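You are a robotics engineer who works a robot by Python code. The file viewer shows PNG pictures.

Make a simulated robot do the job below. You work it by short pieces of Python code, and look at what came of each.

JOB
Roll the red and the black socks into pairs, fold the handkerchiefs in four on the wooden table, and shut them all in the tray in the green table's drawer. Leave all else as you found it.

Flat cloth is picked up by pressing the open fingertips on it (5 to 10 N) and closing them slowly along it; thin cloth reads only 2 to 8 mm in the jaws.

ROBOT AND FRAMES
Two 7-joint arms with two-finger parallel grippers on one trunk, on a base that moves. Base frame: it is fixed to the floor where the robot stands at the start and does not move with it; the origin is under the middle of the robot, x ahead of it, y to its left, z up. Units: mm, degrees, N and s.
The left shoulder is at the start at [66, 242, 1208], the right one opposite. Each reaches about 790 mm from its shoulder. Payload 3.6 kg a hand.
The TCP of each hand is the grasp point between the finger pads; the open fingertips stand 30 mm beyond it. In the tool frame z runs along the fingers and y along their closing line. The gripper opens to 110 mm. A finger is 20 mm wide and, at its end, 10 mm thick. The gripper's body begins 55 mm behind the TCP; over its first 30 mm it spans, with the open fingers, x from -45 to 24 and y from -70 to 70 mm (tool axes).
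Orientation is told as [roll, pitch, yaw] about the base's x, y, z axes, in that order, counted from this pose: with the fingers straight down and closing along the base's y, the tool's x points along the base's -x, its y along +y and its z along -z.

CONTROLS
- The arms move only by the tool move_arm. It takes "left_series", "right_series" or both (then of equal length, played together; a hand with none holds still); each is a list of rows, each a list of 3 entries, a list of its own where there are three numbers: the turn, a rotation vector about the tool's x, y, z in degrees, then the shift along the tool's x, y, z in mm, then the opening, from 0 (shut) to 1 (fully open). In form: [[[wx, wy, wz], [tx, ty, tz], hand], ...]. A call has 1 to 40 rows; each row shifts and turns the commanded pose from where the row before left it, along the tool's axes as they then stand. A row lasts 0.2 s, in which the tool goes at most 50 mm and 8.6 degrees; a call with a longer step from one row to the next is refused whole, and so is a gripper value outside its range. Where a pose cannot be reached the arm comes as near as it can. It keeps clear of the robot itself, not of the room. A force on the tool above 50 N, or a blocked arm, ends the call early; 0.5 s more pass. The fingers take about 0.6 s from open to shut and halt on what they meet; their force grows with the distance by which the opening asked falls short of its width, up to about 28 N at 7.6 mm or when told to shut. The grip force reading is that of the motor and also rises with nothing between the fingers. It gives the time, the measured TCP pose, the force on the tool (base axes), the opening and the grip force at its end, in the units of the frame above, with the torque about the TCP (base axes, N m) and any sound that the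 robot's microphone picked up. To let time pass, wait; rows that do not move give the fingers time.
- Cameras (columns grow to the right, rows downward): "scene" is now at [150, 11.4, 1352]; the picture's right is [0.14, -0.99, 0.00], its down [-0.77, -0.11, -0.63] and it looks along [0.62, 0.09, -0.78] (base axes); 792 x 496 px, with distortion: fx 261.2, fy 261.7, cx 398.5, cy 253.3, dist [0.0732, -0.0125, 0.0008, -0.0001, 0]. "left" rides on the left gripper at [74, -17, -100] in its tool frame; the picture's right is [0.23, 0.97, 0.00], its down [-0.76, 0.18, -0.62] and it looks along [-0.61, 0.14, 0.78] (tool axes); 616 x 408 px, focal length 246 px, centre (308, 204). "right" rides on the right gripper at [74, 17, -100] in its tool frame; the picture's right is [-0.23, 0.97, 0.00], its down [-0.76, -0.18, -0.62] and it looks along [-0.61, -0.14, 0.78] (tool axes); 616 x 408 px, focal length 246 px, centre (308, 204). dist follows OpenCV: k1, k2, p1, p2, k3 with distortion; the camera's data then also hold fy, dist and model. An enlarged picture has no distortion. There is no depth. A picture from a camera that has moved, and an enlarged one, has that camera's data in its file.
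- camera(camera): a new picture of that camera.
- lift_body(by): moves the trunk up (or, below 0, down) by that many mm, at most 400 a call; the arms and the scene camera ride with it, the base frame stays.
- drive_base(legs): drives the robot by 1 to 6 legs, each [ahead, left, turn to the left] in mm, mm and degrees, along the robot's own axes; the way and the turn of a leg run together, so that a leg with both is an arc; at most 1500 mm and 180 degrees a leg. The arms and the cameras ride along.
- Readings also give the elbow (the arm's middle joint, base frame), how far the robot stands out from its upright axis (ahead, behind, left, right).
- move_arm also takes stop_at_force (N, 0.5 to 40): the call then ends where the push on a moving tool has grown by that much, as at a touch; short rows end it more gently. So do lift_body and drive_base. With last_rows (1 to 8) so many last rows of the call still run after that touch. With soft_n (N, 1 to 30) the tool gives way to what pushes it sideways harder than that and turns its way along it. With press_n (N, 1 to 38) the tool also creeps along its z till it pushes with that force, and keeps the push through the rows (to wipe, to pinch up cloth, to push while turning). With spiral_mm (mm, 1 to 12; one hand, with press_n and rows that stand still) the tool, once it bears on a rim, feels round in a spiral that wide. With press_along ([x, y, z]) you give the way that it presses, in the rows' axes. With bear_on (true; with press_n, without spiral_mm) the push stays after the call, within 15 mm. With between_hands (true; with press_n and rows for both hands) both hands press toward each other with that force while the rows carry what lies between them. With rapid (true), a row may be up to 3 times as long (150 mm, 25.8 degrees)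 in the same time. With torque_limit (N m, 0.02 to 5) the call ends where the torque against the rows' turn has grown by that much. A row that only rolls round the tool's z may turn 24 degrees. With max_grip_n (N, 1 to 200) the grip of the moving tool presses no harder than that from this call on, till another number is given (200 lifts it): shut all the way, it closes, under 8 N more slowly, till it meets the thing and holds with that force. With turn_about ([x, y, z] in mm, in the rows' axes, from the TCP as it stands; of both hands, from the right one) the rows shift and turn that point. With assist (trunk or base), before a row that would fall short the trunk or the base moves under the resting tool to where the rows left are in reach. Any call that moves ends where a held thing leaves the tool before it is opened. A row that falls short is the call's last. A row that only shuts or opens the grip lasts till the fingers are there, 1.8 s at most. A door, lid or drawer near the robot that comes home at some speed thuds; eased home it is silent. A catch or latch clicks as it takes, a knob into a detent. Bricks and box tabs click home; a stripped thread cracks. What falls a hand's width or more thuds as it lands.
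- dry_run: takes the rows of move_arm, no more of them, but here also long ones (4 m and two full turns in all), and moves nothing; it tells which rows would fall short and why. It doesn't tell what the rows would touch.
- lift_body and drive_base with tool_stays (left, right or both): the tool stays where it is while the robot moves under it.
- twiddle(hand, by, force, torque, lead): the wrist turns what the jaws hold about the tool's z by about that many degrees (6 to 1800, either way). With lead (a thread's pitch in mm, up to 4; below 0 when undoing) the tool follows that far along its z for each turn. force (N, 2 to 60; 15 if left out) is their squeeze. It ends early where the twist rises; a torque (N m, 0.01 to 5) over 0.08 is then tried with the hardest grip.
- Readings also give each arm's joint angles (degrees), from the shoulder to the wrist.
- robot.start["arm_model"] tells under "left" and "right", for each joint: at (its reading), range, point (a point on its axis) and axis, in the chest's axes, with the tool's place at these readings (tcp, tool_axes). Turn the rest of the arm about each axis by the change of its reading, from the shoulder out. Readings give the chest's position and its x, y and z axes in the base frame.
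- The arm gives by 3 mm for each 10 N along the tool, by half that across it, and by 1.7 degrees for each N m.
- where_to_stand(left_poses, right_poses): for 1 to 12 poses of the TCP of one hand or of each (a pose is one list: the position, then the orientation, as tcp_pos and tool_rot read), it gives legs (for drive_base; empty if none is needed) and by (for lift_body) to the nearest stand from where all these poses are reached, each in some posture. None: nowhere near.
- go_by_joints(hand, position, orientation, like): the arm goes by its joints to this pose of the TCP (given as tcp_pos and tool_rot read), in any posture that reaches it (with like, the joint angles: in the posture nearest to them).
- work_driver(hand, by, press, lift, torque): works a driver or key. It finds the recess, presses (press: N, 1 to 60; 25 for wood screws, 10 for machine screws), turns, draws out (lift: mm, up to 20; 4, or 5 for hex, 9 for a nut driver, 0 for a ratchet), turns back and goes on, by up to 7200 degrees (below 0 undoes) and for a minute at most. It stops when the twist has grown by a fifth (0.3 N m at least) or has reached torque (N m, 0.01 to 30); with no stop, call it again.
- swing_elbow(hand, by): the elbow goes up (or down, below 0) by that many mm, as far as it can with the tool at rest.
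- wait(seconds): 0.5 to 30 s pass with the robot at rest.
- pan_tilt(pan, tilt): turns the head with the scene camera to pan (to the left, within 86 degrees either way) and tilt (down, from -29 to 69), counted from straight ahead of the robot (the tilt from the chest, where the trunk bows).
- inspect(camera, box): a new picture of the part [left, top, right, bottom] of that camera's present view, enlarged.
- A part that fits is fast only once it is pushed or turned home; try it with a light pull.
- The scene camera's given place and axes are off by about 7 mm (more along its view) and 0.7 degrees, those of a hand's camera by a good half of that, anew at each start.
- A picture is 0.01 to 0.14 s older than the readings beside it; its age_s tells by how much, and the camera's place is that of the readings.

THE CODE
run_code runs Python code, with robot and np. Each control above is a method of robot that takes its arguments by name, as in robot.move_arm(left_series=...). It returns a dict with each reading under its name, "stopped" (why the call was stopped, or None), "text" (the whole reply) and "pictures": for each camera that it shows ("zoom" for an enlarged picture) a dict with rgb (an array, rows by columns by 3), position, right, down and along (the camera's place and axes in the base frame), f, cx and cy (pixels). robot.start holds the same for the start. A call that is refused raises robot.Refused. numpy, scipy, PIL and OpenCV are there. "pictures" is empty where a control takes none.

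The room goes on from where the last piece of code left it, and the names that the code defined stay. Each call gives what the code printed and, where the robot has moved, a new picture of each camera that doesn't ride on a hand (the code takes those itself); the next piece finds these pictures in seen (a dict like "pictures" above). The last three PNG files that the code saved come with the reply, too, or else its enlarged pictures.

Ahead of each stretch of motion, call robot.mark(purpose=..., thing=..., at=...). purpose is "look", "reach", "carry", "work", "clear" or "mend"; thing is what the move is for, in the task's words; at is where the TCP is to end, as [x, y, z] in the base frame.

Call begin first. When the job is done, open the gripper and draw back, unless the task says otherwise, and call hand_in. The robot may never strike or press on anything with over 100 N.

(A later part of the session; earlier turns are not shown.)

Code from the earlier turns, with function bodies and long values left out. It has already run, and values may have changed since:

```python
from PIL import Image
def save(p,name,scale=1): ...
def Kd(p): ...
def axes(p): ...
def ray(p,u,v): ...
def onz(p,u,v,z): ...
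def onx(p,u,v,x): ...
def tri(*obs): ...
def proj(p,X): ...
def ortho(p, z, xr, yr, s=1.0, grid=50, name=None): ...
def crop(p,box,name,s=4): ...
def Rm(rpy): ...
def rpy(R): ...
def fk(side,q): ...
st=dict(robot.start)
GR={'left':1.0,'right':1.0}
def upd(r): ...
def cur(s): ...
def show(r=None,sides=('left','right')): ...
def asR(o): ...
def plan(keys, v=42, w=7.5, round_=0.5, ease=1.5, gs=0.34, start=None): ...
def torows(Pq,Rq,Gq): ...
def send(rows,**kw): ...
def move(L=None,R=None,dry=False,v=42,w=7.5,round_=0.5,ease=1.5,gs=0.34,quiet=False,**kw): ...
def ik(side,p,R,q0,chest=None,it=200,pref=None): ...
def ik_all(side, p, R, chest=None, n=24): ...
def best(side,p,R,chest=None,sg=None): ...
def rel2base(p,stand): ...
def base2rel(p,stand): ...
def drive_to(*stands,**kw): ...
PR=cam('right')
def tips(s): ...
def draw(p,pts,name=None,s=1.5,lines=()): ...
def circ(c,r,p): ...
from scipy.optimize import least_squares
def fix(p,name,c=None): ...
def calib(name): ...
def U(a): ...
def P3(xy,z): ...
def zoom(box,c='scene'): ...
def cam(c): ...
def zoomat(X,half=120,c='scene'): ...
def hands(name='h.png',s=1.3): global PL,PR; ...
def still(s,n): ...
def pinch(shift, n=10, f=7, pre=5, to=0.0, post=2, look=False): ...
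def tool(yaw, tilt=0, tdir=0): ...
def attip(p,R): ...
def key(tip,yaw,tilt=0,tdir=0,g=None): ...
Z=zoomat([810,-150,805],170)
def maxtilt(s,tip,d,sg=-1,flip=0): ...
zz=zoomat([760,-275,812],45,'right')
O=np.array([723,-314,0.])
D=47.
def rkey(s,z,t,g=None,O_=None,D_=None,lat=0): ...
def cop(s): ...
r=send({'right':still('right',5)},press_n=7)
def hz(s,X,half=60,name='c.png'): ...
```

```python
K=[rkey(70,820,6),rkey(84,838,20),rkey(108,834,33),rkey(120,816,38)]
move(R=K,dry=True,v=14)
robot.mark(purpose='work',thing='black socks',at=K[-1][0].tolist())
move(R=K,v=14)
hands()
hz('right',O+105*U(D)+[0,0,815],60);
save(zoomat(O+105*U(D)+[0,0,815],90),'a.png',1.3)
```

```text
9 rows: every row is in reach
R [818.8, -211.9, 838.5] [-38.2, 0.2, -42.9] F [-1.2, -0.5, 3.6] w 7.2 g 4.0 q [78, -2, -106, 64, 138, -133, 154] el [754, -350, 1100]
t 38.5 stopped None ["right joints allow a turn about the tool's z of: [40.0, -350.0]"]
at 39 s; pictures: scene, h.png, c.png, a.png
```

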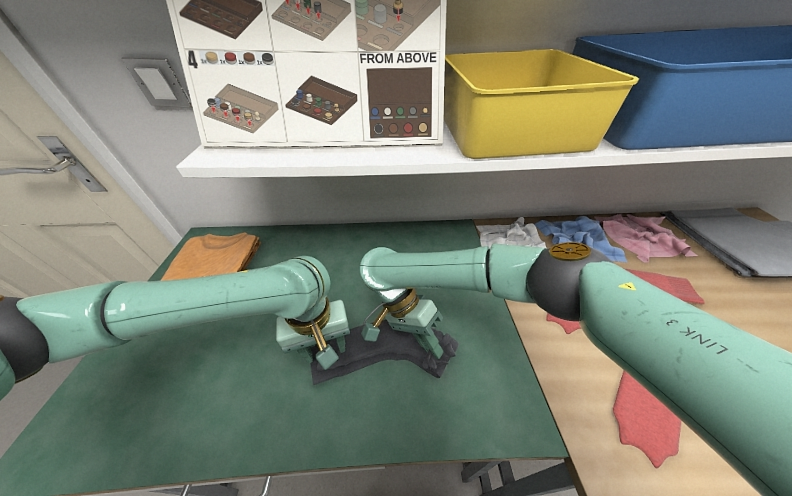

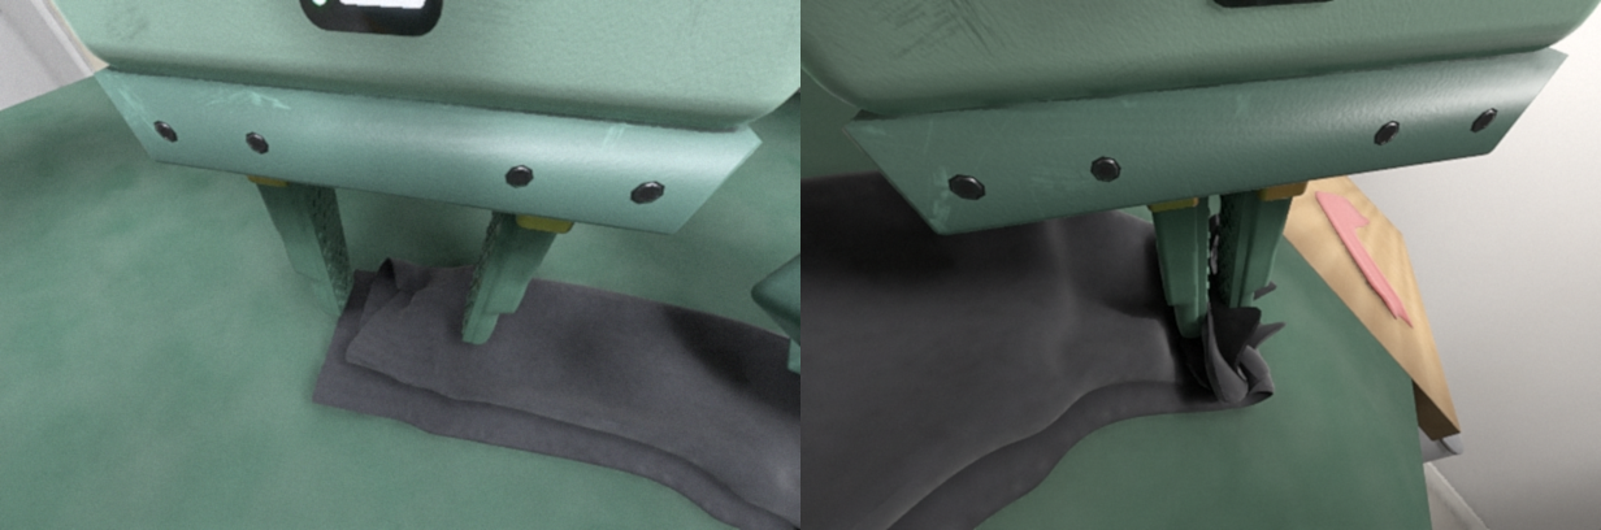

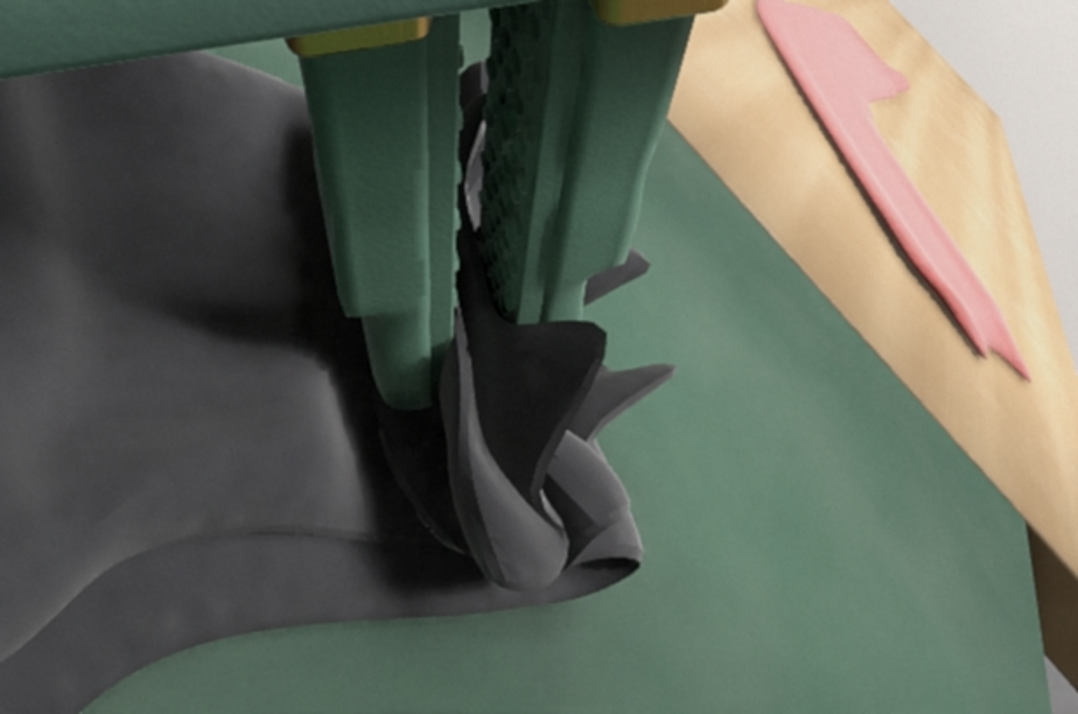

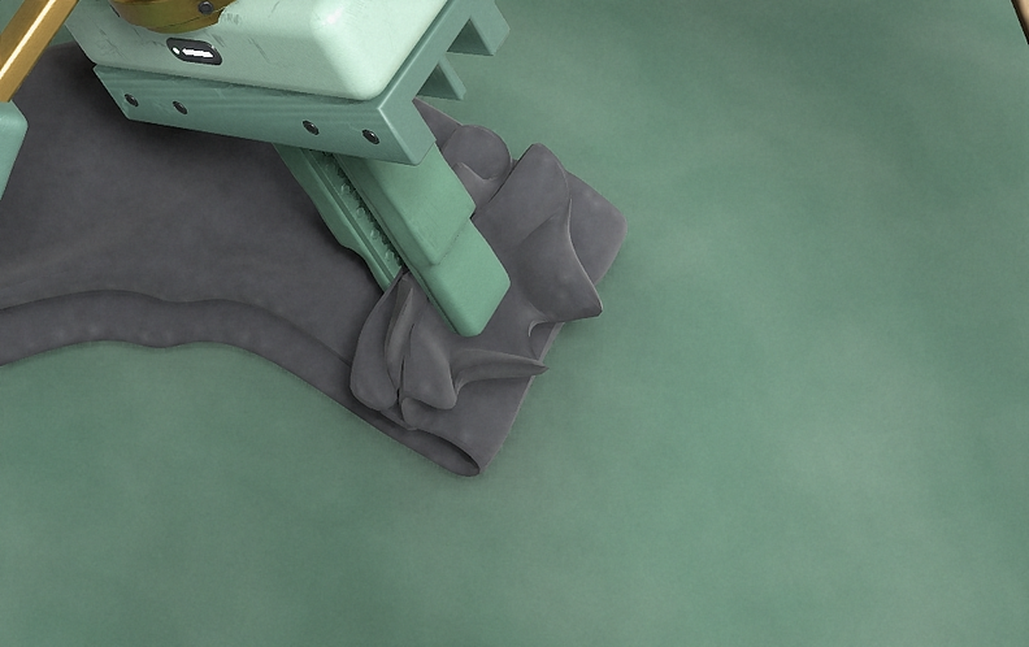

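```python
def release(s,g=20,back=30,then=None,fs=1,v=14):
    p,R=cur(s);w=st[s+'_width']
    p1=p-fs*R[:,1]*((g-w)/2+1);p2=p1-R[:,2]*back
    GR[s]=max(GR[s],min(w,g)/110*0.5)
    K=[(p1,R,g),(p2,R,g)]+(then or [])
    return move(**{s[0].upper():K},v=[5,v]+[v+6]*len(then or []),gs=0.12)
robot.mark(purpose='work',thing='black socks',at=rkey(110,850,0)[0].tolist())
release('right',20,28,[rkey(122,852,12,45)])
hz('right',O+105*U(D)+[0,0,815],60);
save(zoomat(O+105*U(D)+[0,0,815],90),'a.png',1.3)
```

```text
R [810.5, -220.7, 881.1] [-11.5, -0.1, -43.2] F [-0.1, 0.2, -0.5] w 45.5 g 0.1 q [79, 19, -94, 100, 114, -115, 156] el [735, -461, 1110]
t 41.2 stopped None ["right joints allow a turn about the tool's z of: [20.0, -350.0]"]
at 41 s; pictures: scene, c.png, a.png
```

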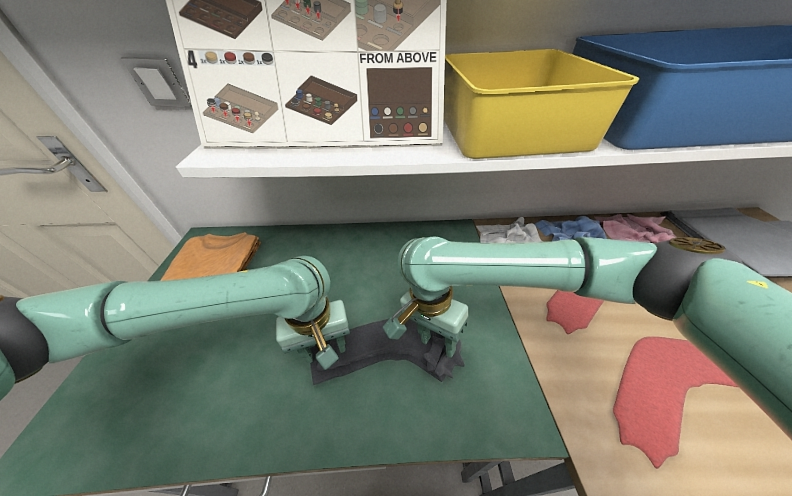

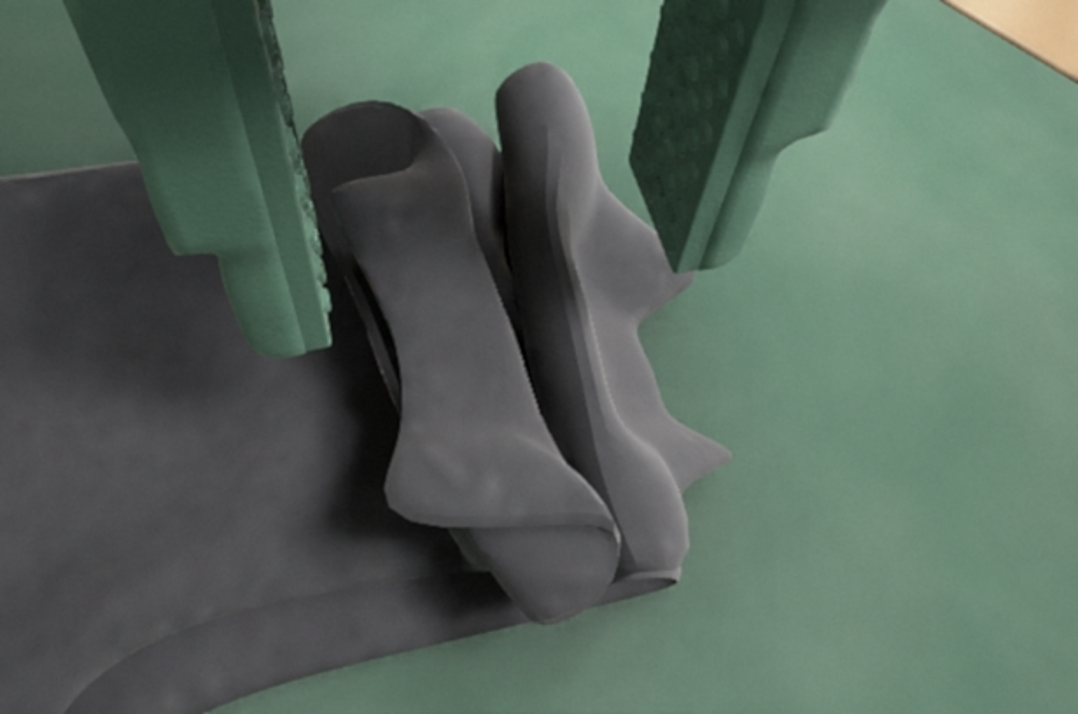

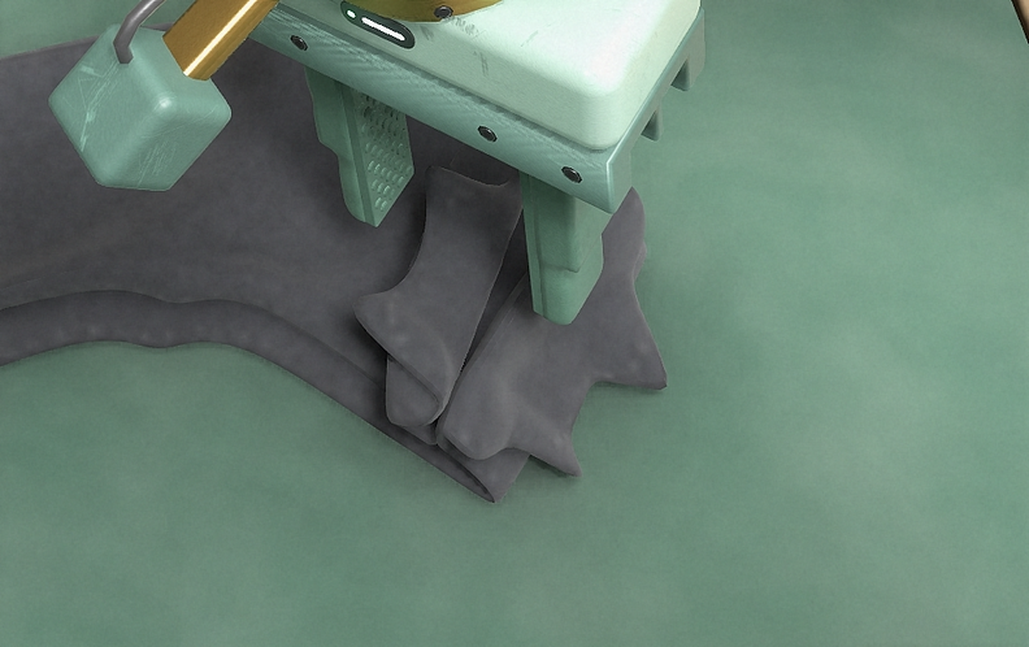

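```python
Zs=zoomat(O+105*U(D)+[0,0,815],90);Zh=zoomat(O+105*U(D)+[0,0,815],60,'right')
H,W=Zh['rgb'].shape[:2]
def hp(u,v): return (Zh,W-1-u/1.75,H-1-v/1.75)
def sp(u,v): return (Zs,u/1.3,v/1.3)
def sd(X): d=X-O;return 's %.0f lat %.0f z %.0f'%(d@U(D),d@U(D+90),X[2])
for n,a,b in (('A tip near',sp(580,474),hp(731,455)),('A tip far',sp(666,386),hp(692,280)),('fold near',sp(495,501),hp(680,578)),('B tip near',sp(356,312),hp(388,490)),('B tip far',sp(431,168),hp(335,187)),('B pleat near',sp(400,424),hp(540,622))):
    X,e=tri(a,b);print(n,sd(X),e)
```

```text
A tip near s 73 lat 20 z 808 [0.9, 0.9]
A tip far s 65 lat -15 z 805 [0.6, 0.6]
fold near s 88 lat 37 z 804 [1.6, 1.6]
B tip near s 139 lat 28 z 837 [2.4, 2.4]
B tip far s 142 lat -9 z 854 [1.0, 1.0]
B pleat near s 117 lat 41 z 818 [0.7, 0.7]
at 41 s; pictures: 105_zoom.png, 107_zoom.png
```

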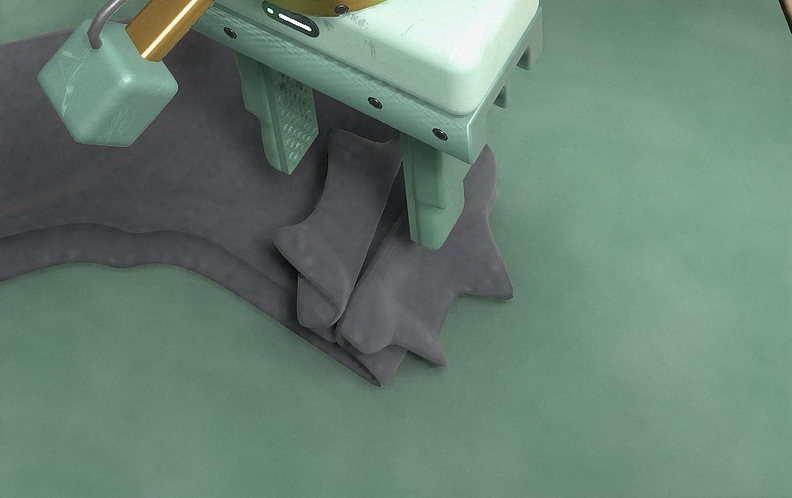

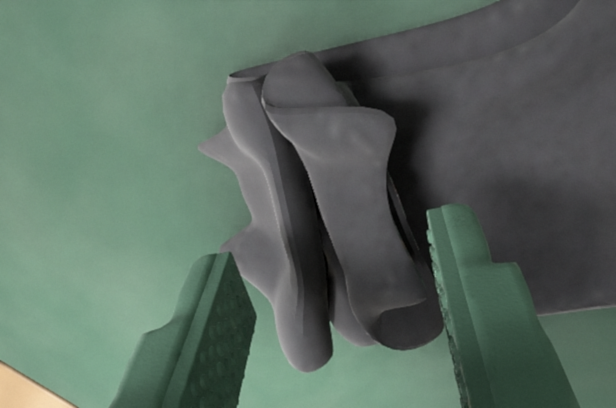

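```python
def chest(): return np.array(st['chest position']),np.array(st['chest axes']).T
def FK(s,q):
    cp,C=chest();tcp,R,pts,axs=fk(s,q);return C@tcp+cp,C@R,pts@C.T+cp
def spool_q(s,tip,az,dip,q57,q0=(30,50,-60,90),xdown=0):
    def res(q):
        p,R,_=FK(s,list(q)+[q57[0],0,q57[1]]);z=R[:,2]
        a=(np.degrees(np.arctan2(z[1],z[0]))-az+180)%360-180
        return np.r_[(p+30*z-tip)*[.1,.1,.2],a*.3,(np.degrees(np.arcsin(-z[2]))-dip),xdown*np.degrees(np.arcsin(R[2,1]))]
    r=least_squares(res,q0);q=np.r_[r.x,q57[0],0,q57[1]];p,R,pts=FK(s,q)
    print(q.round(),'tip',p+30*R[:,2],'az %.0f dip %.0f'%(np.degrees(np.arctan2(R[1,2],R[0,2])),np.degrees(np.arcsin(-R[2,2]))),'x',R[:,0].round(2).tolist(),'elbow',pts[3]);return q
for az in (-55,-65,-75):
    q=spool_q('left',[850,-170,1010],az,3,(-160,-168))
    p,R,_=FK('left',q);a=np.degrees(np.arctan2(R[1,2],R[0,2]))
    for fl in (0,180):
        Rr=tool(a+fl);b=best('right',attip(p+46*R[:,2]-[0,0,15],Rr),Rr,sg=-1);print('   right',fl,b and (b[0].round(),round(b[1])))
    spool_q('left',[850,-170,1010],az,20,(160,168))
```

```text
[  46.   49.  -70.  121. -160.    0. -168.] tip [ 864.8 -153.6 1006.5] az -74 dip 2 x [0.33, 0.12, -0.94] elbow [ 702.5  327.6 1039.2]
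   right 0 (array([ 131.,    2., -130.,   96.,  145.,  -64.,  152.]), 17)
   right 180 (array([  86.,   13.,  -76.,   96.,  126., -128.,   12.]), 36)
[  94.   49. -111.  120.  160.    0.  168.] tip [ 875.4 -151.4 1009.4] az -82 dip 19 x [0.96, 0.04, 0.29] elbow [ 777.6  316.3 1184.5]
[  49.   49.  -73.  121. -160.    0. -168.] tip [ 858.7 -161.  1008.1] az -76 dip 2 x [0.35, 0.13, -0.93] elbow [ 711.5  324.7 1045.6]
   right 0 (array([  76.,   11.,  -64.,   98.,  132., -149., -152.]), 15)
   right 180 (array([  87.,   15.,  -77.,   98.,  126., -127.,   15.]), 37)
[  95.   48. -112.  120.  160.    0.  168.] tip [ 867.5 -157.7 1009.6] az -83 dip 20 x [0.96, 0.01, 0.29] elbow [ 781.1  311.6 1186.5]
[  52.   48.  -76.  121. -160.    0. -168.] tip [ 852.1 -167.9 1009.6] az -78 dip 3 x [0.37, 0.13, -0.92] elbow [ 719.6  321.6 1051.5]
   right 0 (array([  80.,   14.,  -68.,  101.,  130., -141., -155.]), 17)
   right 180 (array([  87.,   16.,  -77.,  101.,  127., -127.,   17.]), 37)
[  95.   47. -113.  121.  160.    0.  168.] tip [ 859.3 -163.7 1009.8] az -84 dip 20 x [0.96, -0.01, 0.29] elbow [ 784.5  306.9 1188.3]
at 41 s; pictures: none, as the robot has not moved
```

```python
def rkeyf(s,z,t,g=None,lat=0,yaw=None):
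    R=tool(D+90 if yaw is None else yaw,t,D+180);return (attip(O+s*U(D)+lat*U(D+90)+[0,0,z],R),R,g)
R=[rkeyf(116,870,4,60,-8,yaw=10),rkeyf(110,872,-4,90,-22,yaw=80),rkeyf(107,862,-8,100,-28),rkeyf(106,811,-8,100,-28)]
L=[([826,25,905],[0,0,8],60),([822,60,960],[0,0,4],70),([820,90,1000],[0,0,0],76),(None,)]
move(L,R,dry=True,w=8.4,v=[40,40,40,20])
robot.mark(purpose='reach',thing='toe bundle of the black socks',at=R[-1][0].tolist())
move(L,R,w=8.4,v=[40,40,40,20])
hz('right',O+105*U(D)+[0,0,815],70);
save(zoomat(O+105*U(D)+[0,0,815],90),'a.png',1.3)
```

```text
26 rows: every row is in reach
L [820.2, 90.2, 1000.2] [-0.1, 0.0, 0.0] F [-0.1, 0.2, -0.3] w 76.5 g 0.1 q [85, 61, -80, 132, 123, -114, 115] el [731, 366, 1176]
R [812.6, -258.8, 839.7] [-7.6, 0.0, 136.8] F [-0.2, 0.2, -0.2] w 100.5 g 0.0 q [46, 31, -64, 111, 84, -113, -42] el [627, -511, 999]
t 47.0 stopped None ["left joints allow a turn about the tool's z of: [320.0, -60.0]", "right joints allow a turn about the tool's z of: [230.0, -130.0]"]
at 47 s; pictures: scene, c.png, a.png
```

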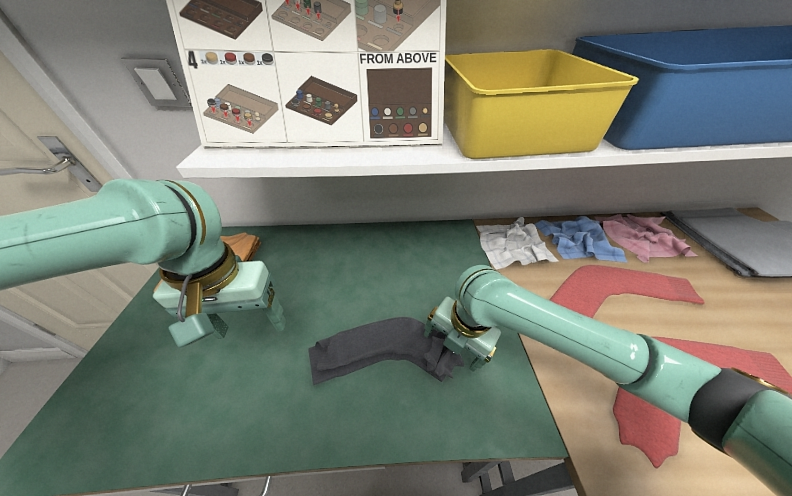

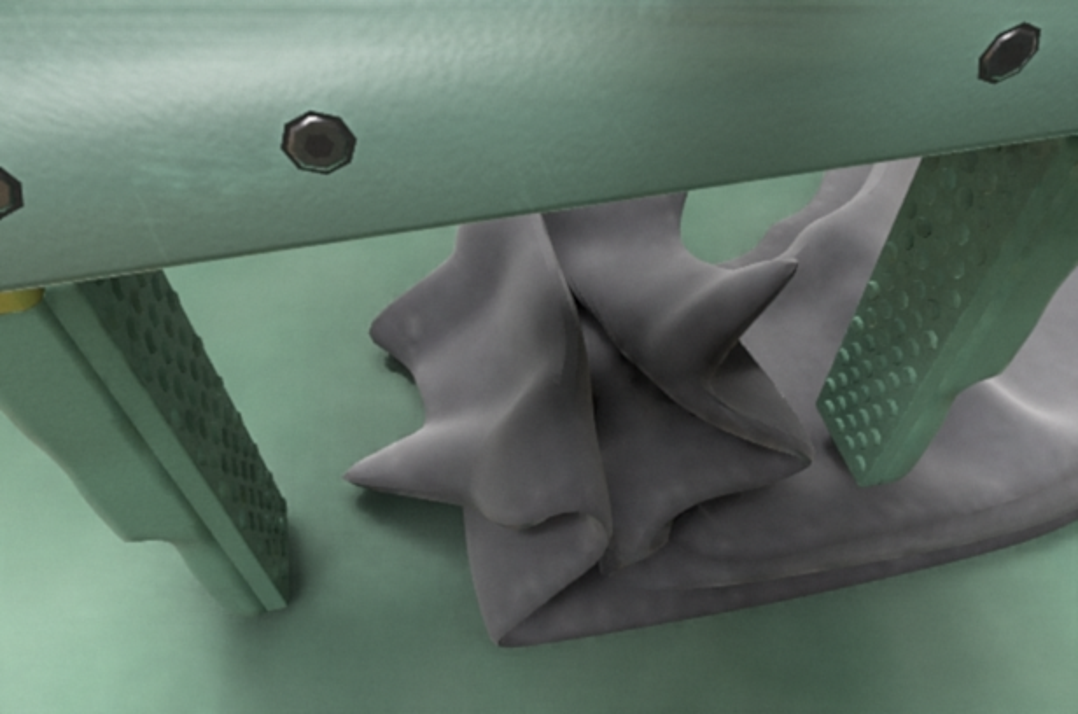

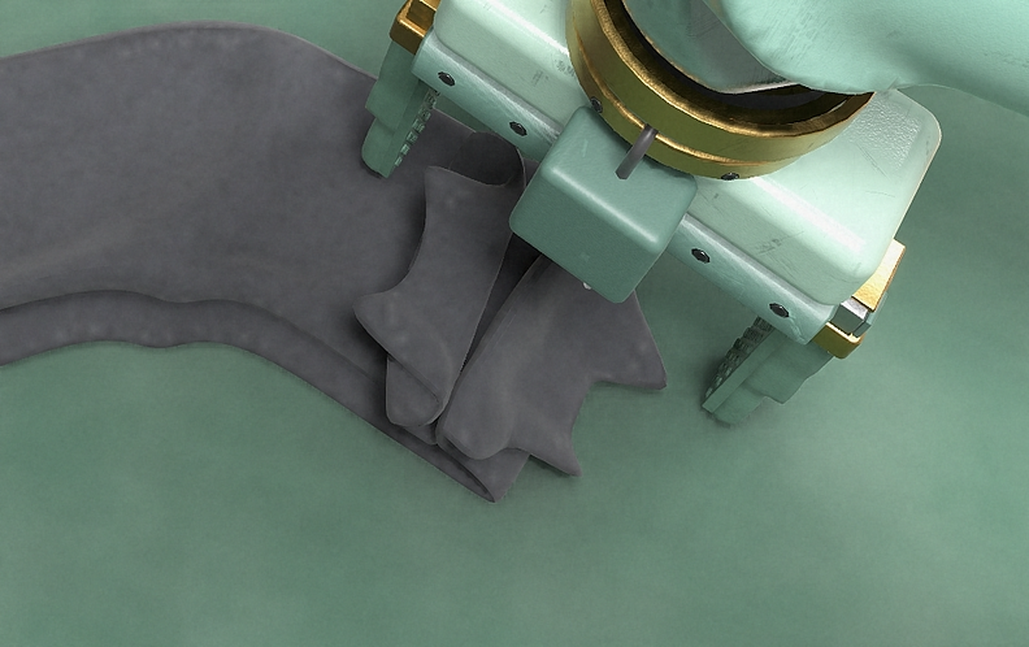

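```python
robot.mark(purpose='reach',thing='toe bundle of the black socks',at=rkeyf(116,805,-8,0,-28)[0].tolist())
move(R=[rkeyf(116,805,-8,16,-28),rkeyf(116,804.5,-8,0,-28)],gs=0.11,ease=0.6)
hz('right',O+112*U(D)+[0,0,815],70);
save(zoomat(O+112*U(D)+[0,0,815],90),'a.png',1.3)
qs0=spool_q('left',[850,-168,1010],-77,3,(-160,-168))
def sweep(s,q1,q0=None,n=12):
    q0=np.array(st[s+'_joint angles']) if q0 is None else q0
    for t in np.linspace(0,1,n):
        p,R,pts=FK(s,q0+(q1-q0)*t);c=p+R@np.array([80,-17,-100]);print('tip',p+30*R[:,2],'cam',c,'wrist',pts[5],'el',pts[3])
sweep('left',qs0)
print(FK('right',st['right_joint angles'])[2][5])
```

```text
R [819.6, -250.7, 835.3] [-8.2, 0.2, 137.3] F [-1.1, 0.5, 2.2] w 8.0 g 27.8 q [46, 29, -63, 109, 83, -112, -43] el [628, -501, 992]
t 53.8 stopped None ["right joints allow a turn about the tool's z of: [230.0, -130.0]"]
[  53.   49.  -76.  121. -160.    0. -168.] tip [ 850.6 -167.4 1009.9] az -78 dip 3 x [0.37, 0.13, -0.92] elbow [ 719.6  322.4 1052.8]
tip [819.4  90.4 970.7] cam [ 739.1   73.9 1100.7] wrist [ 819.1   91.  1190.8] el [ 730.6  366.2 1176.2]
tip [893.3  75.5 968.6] cam [ 774.8   94.2 1064.5] wrist [ 821.9   86.9 1176.4] el [ 733.3  362.2 1166.2]
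tip [959.6  58.7 990.1] cam [ 827.2  114.6 1044.3] wrist [ 823.9   82.7 1161.7] el [ 735.3  358.2 1155.8]
tip [1007.8   37.7 1030.9] cam [ 885.5  127.9 1053.3] wrist [ 825.1   78.6 1146.6] el [ 736.7  354.2 1145. ]
tip [1030.2   11.  1081.6] cam [ 929.1  126.  1093.5] wrist [ 825.5   74.6 1131.3] el [ 737.3  350.2 1134. ]
tip [1024.6  -21.2 1129.5] cam [ 937.1  103.4 1149.7] wrist [ 825.1   70.5 1115.8] el [ 737.1  346.2 1122.7]
tip [ 994.8  -57.1 1162.4] cam [ 902.8   62.2 1192.4] wrist [ 823.8   66.5 1100.2] el [ 736.2  342.2 1111.2]
tip [ 950.1  -93.4 1171.3] cam [ 840.9   12.3 1193.4] wrist [ 821.6   62.6 1084.4] el [ 734.5  338.2 1099.5]
tip [ 903.1 -125.8 1153.6] cam [ 783.   -30.7 1142.9] wrist [ 818.5   58.7 1068.5] el [ 732.   334.2 1087.8]
tip [ 866.1 -150.3 1113.4] cam [ 759.9  -53.6 1058.8] wrist [ 814.5   54.8 1052.7] el [ 728.7  330.3 1076.1]
tip [ 847.7 -164.3 1061.1] cam [783.3 -52.2 978.2] wrist [ 809.6   51.  1036.9] el [ 724.5  326.3 1064.4]
tip [ 850.6 -167.4 1009.9] cam [837.2 -33.2 936.4] wrist [ 803.8   47.3 1021.2] el [ 719.6  322.4 1052.8]
[ 800.3 -270.1 1023.9]
at 55 s; pictures: scene, c.png, a.png
```

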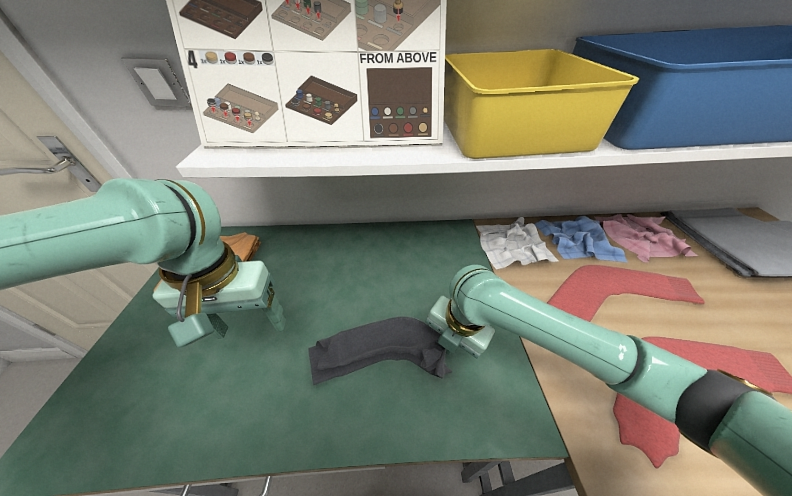

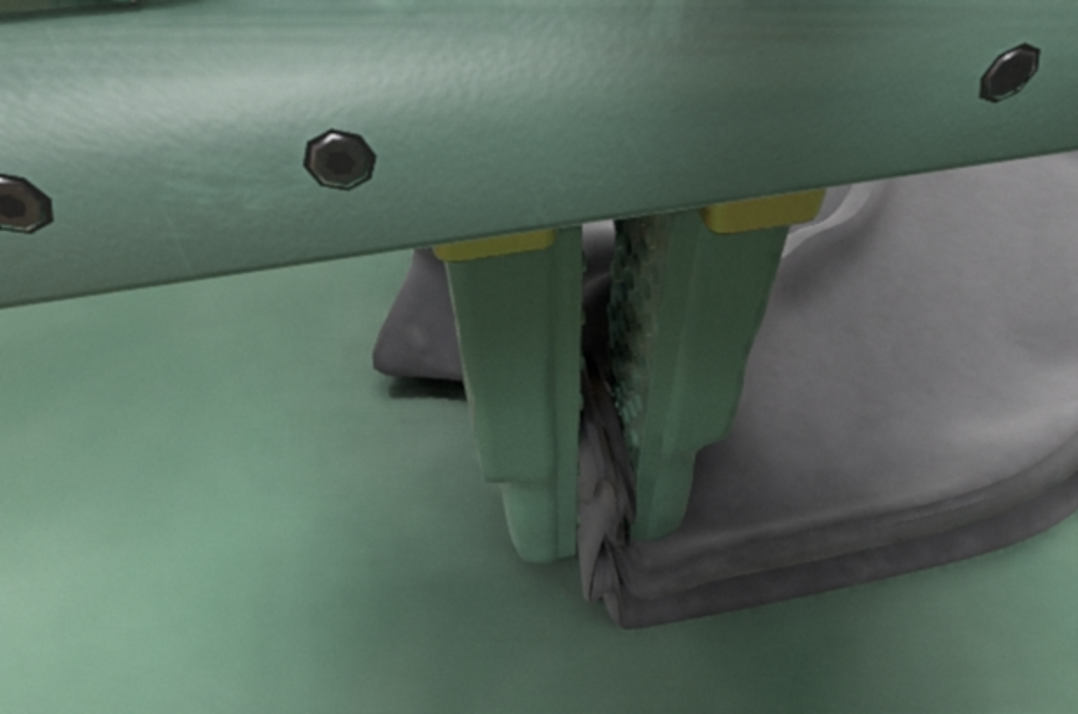

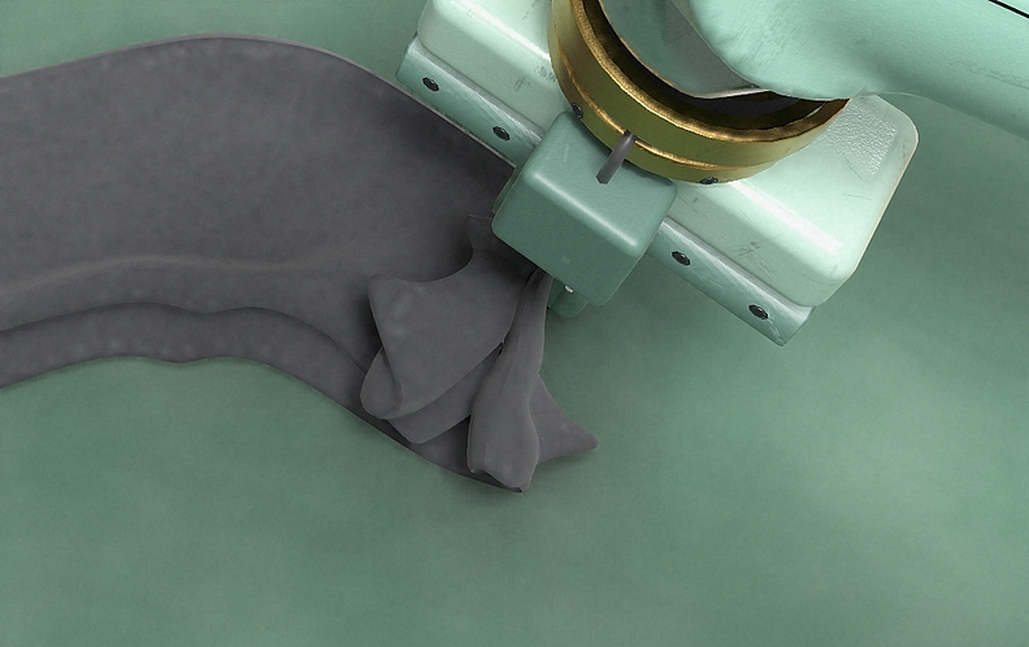

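```python
def handpts(p,R,w):
    P=[[x,y,z] for x in(-10,10) for y in(-w/2-12,w/2+12) for z in(30,)]+[[x,y,z] for x in(-45,24) for y in(-72,72) for z in(-55,-100)]+[[95,y,-100] for y in(-35,35)]
    return p+np.array(P)@R.T
def shelf_gap(P):
    u=P[...,0]-(1012+(P[...,1]-164)*np.tan(np.radians(4.9)))
    return np.hypot(np.maximum(-u,0),np.maximum(1133-P[...,2],0))
def clear(s,q0,q1,n=40):
    g=1e9;zmin=1e9
    for t in np.linspace(0,1,n):
        p,R,pts=FK(s,q0+(q1-q0)*t);H=handpts(p,R,st[s+'_width']);g=min(g,shelf_gap(H).min(),shelf_gap(pts[5])-55);zmin=min(zmin,H[:,2].min())
    return round(g),round(zmin)
q0=np.array(st['left_joint angles'])
for q5 in (123,90,60,30,0,-30,-60):
    q=qs0.copy();q[4]=q5;q[6]=q5-8;print(q5,clear('left',q0,q),clear('left',q,qs0))
```

```text
123 (124, 936) (109, 915)
90 (115, 918) (109, 916)
60 (124, 910) (108, 916)
30 (111, 916) (109, 916)
0 (76, 932) (108, 916)
-30 (51, 929) (108, 916)
-60 (35, 954) (115, 916)
at 55 s; pictures: none, as the robot has not moved
```

```python
def goq(s,q):
    p,R,_=FK(s,q)
    r=upd(robot.go_by_joints(hand=s,position=p.tolist(),orientation=rpy(R).tolist(),like=[float(x) for x in q]));show(r,(s,));return r
robot.mark(purpose='reach',thing='toe bundle of the black socks',at=FK('left',qs0)[0].tolist())
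q=qs0.copy();q[4]=-5;q[6]=-13
goq('left',q)
if np.abs(np.array(st['left_joint angles'])-q).max()<25: goq('left',qs0)
print(st['chest position'])
```

```text
L [843.3, -138.1, 1011.5] [86.8, -17.1, -166.8] F [-0.5, -0.5, 0.0] w 76.5 g 0.1 q [53, 49, -76, 122, -8, 0, -10] el [720, 323, 1054]
t 57.7 stopped None []
L [843.7, -138.2, 1010.8] [82.7, -66.9, -161.3] F [-0.4, -0.6, -0.4] w 76.5 g 0.2 q [53, 49, -76, 121, -163, 0, -165] el [720, 323, 1053]
t 61.1 stopped None []
[473.5, -105.1, 1209.8]
at 61 s; pictures: scene
```

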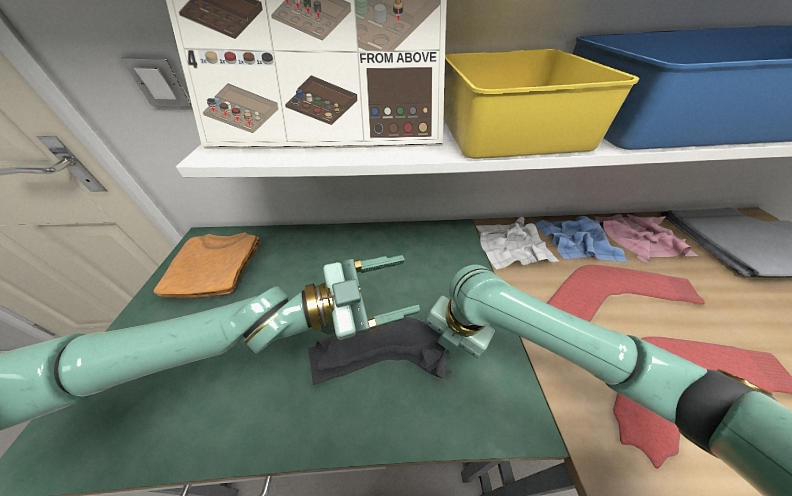

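```python
pL,RL=cur('left');tipL=pL+30*RL[:,2];ax=RL[:,2].copy()
zr=RL[:,0]*np.cos(np.radians(8))+np.cross(ax,RL[:,0])*np.sin(np.radians(-8));print(zr.round(2).tolist())
RR=np.column_stack([ax,np.cross(zr,ax),zr]);print(rpy(RR))
def rfeed(d,below=14,g=None): return (tipL+d*ax+zr*below-30*zr,RR,g)
p,R_=cur('right')
K=[(p+[12,0,50],tool(130,8,20),None),(rfeed(88)[0]-[8,0,50],tool(110,12,15),None),rfeed(85)]
move(R=K,dry=True,v=30)
robot.mark(purpose='carry',thing='black socks',at=rfeed(18)[0].tolist())
move(R=K,v=30)
hands()
save(zoomat(tipL+40*ax-[0,0,70],150),'a.png',1.5)
```

```text
[0.24, 0.1, -0.97]
[-14.9  -2.9 102. ]
8 rows: every row is in reach
R [864.0, -252.3, 1019.7] [-14.6, -3.0, 102.3] F [-0.3, -0.1, -0.6] w 8.0 g 27.7 q [73, 30, -63, 116, 110, -126, 10] el [702, -518, 1105]
t 65.3 stopped None ["right joints allow a turn about the tool's z of: [170.0, -200.0]"]
at 66 s; pictures: scene, h.png, a.png
```

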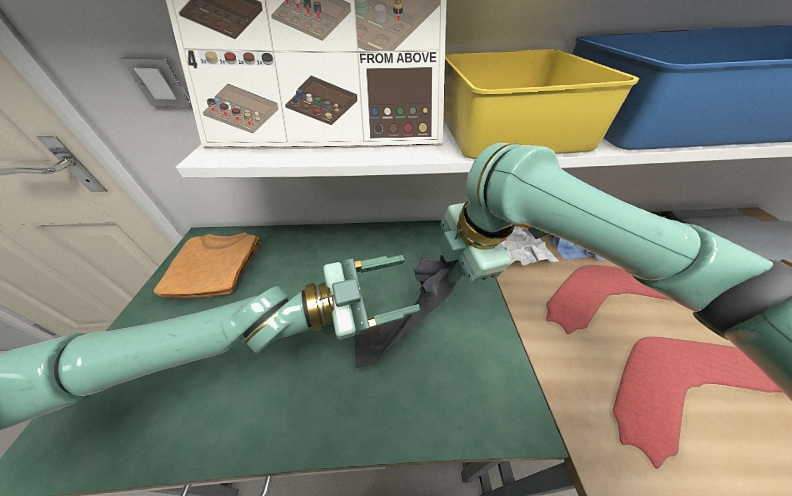

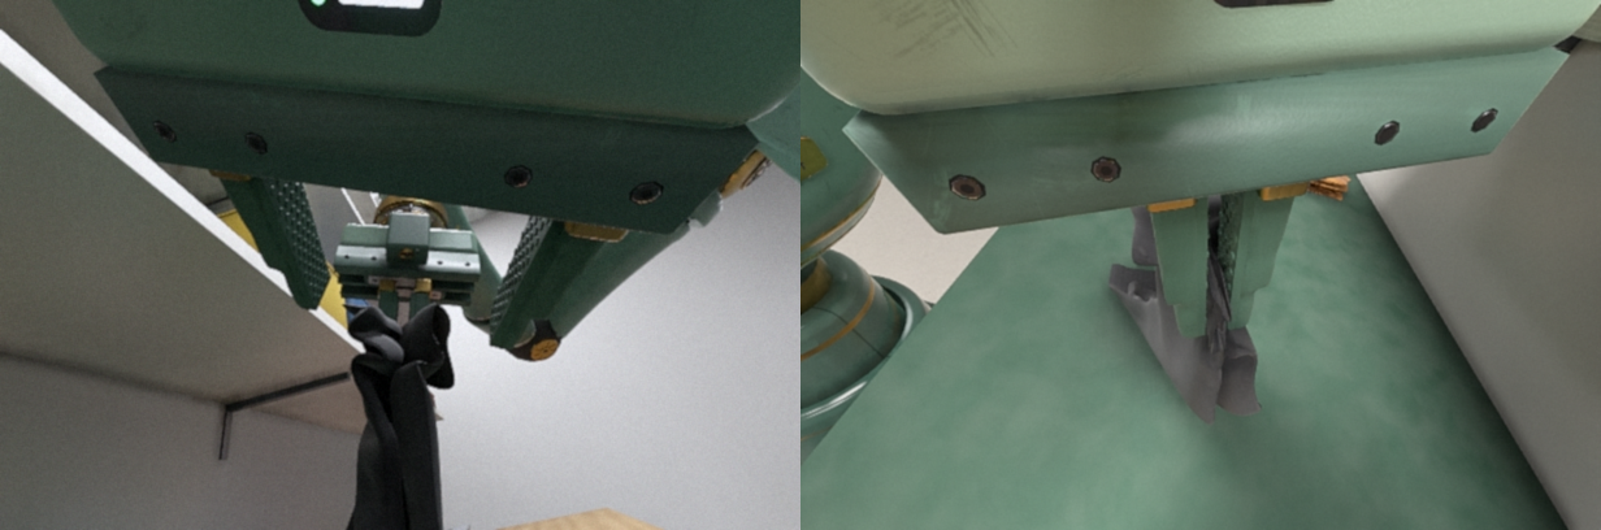

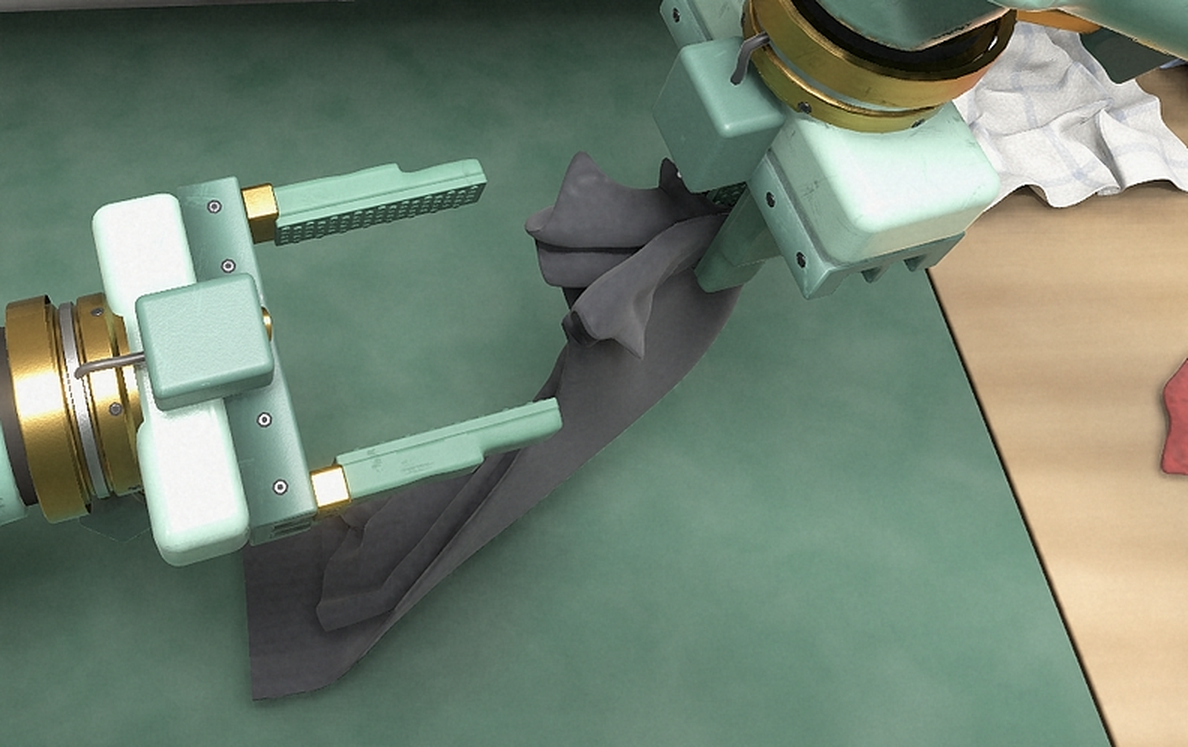

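```python
k=rfeed(17,12);k=(k[0]-2*np.cross(zr,ax)*np.sign(np.cross(zr,ax)[0]),k[1],None)
move(R=[k],v=20)
def grip(s,mm,n=3,**kw):
    g=mm/110;rows=[[[0,0,0],[0,0,0],g]]
    r=send({s:rows},**kw);show(r,(s,));return r
hands('b.png')
robot.mark(purpose='reach',thing='toe bundle of the black socks',at=pL.tolist())
grip('left',0)
hands()
save(zoomat(tipL-10*ax-[0,0,40],120),'a.png',1.5)
```

```text
R [848.6, -186.1, 1025.6] [-15.1, -2.7, 101.7] F [-0.2, 0.1, -0.6] w 8.0 g 28.0 q [78, 21, -69, 115, 110, -127, 22] el [733, -471, 1118]
t 69.6 stopped None ["right joints allow a turn about the tool's z of: [160.0, -210.0]"]
L [845.1, -137.8, 1011.7] [82.6, -67.3, -160.8] F [1.7, 1.4, 0.4] w 8.0 g 28.0 q [52, 49, -76, 121, -163, 0, -165] el [719, 323, 1053]
t 70.8 stopped None ["left joints allow a turn about the tool's z of: [0.0, -360.0]"]
at 72 s; pictures: scene, b.png, h.png, a.png
```

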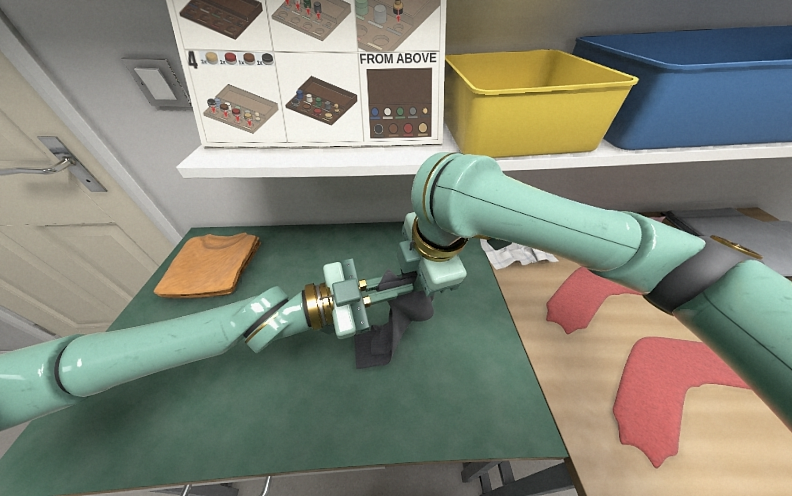

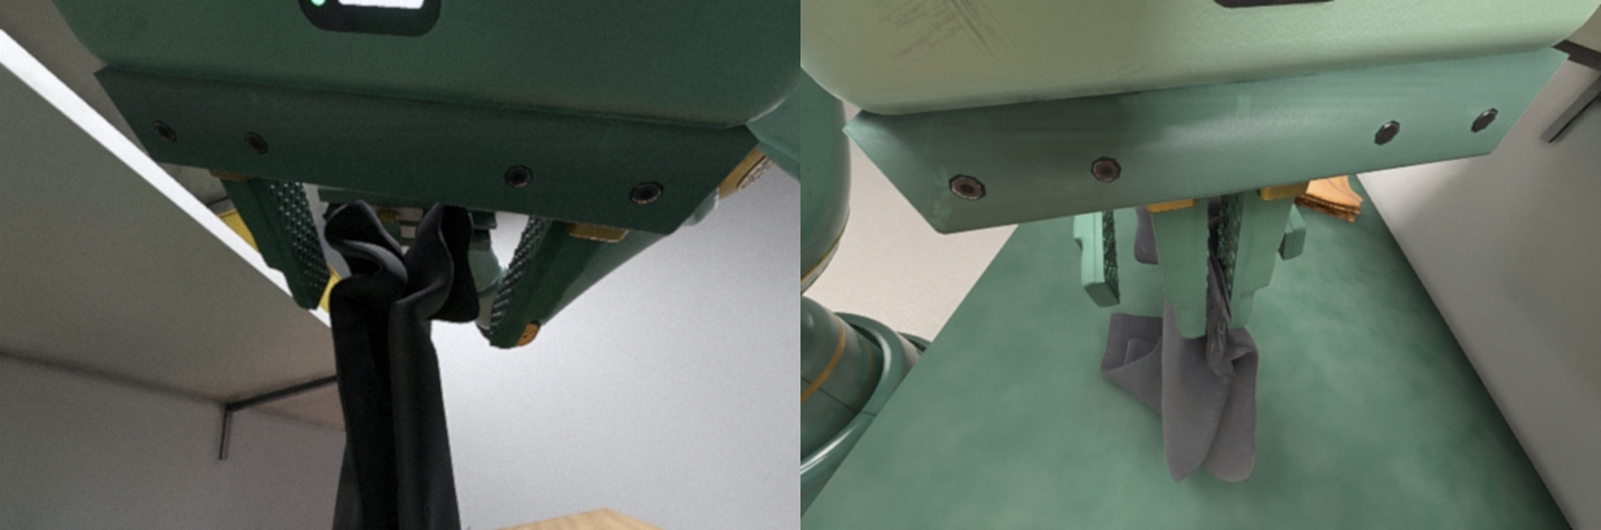

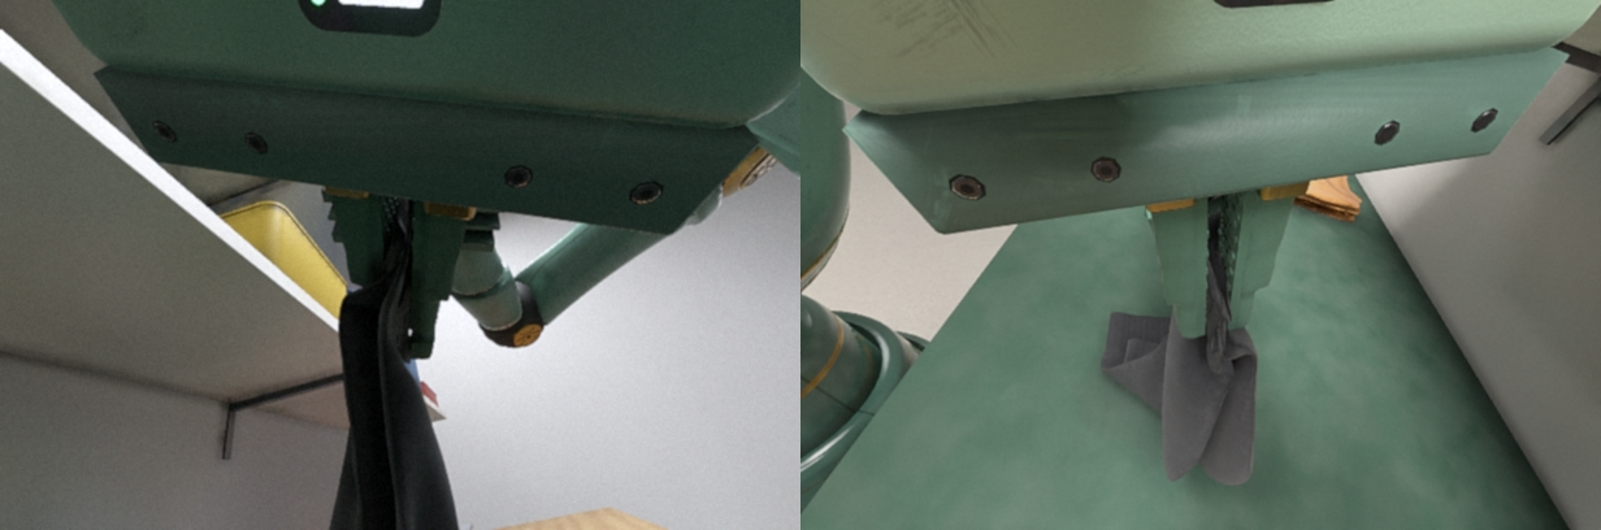

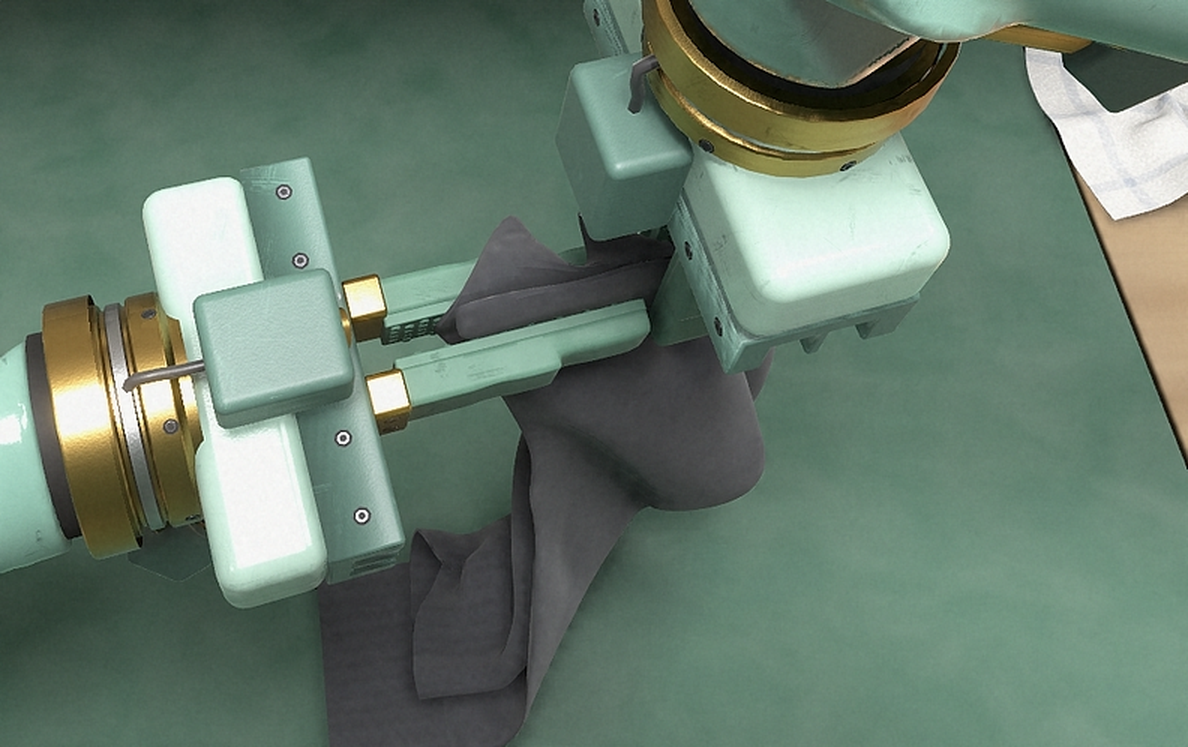

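```python
p,R_=cur('right')
robot.mark(purpose='clear',thing='black socks',at=(p+70*ax+[0,0,50]).tolist())
move(R=[(p+4*ax,None,34),(p+35*ax+[0,0,30],None,60),(p+65*ax+[0,0,60],None,90)],v=[6,25,25])
qs1=spool_q('left',[850,-168,1012],-78,9,(-60,-65),q0=qs0[:4])
robot.mark(purpose='work',thing='black socks',at=FK('left',qs1)[0].tolist())
goq('left',qs1)
hands()
save(zoomat(tipL-10*ax-[0,0,40],120),'a.png',1.5)
```

```text
R [861.7, -251.2, 1082.5] [-15.3, -3.2, 101.5] F [0.0, 0.1, -0.2] w 90.2 g 0.2 q [84, 31, -63, 116, 122, -129, 16] el [716, -520, 1156]
t 73.6 stopped None ["right joints allow a turn about the tool's z of: [170.0, -210.0]"]
[ 69.  50. -90. 121. -60.   0. -65.] tip [ 852.7 -165.7 1011.7] az -81 dip 9 x [-0.12, -0.17, 0.98] elbow [ 749.   324.  1103.1]
Traceback (most recent call last):
  File "code34", line 6, in <module>
    goq('left',qs1)
    ~~~^^^^^^^^^^^^
  File "code31", line 3, in goq
    r=upd(robot.go_by_joints(hand=s,position=p.tolist(),orientation=rpy(R).tolist(),like=[float(x) for x in q]));show(r,(s,));return r
          ~~~~~~~~~~~~~~~~~~^^^^^^^^^^^^^^^^^^^^^^^^^^^^^^^^^^^^^^^^^^^^^^^^^^^^^^^^^^^^^^^^^^^^^^^^^^^^^^^^^^^
Refused: it found no way there; nothing moved
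at 74 s; pictures: scene
```

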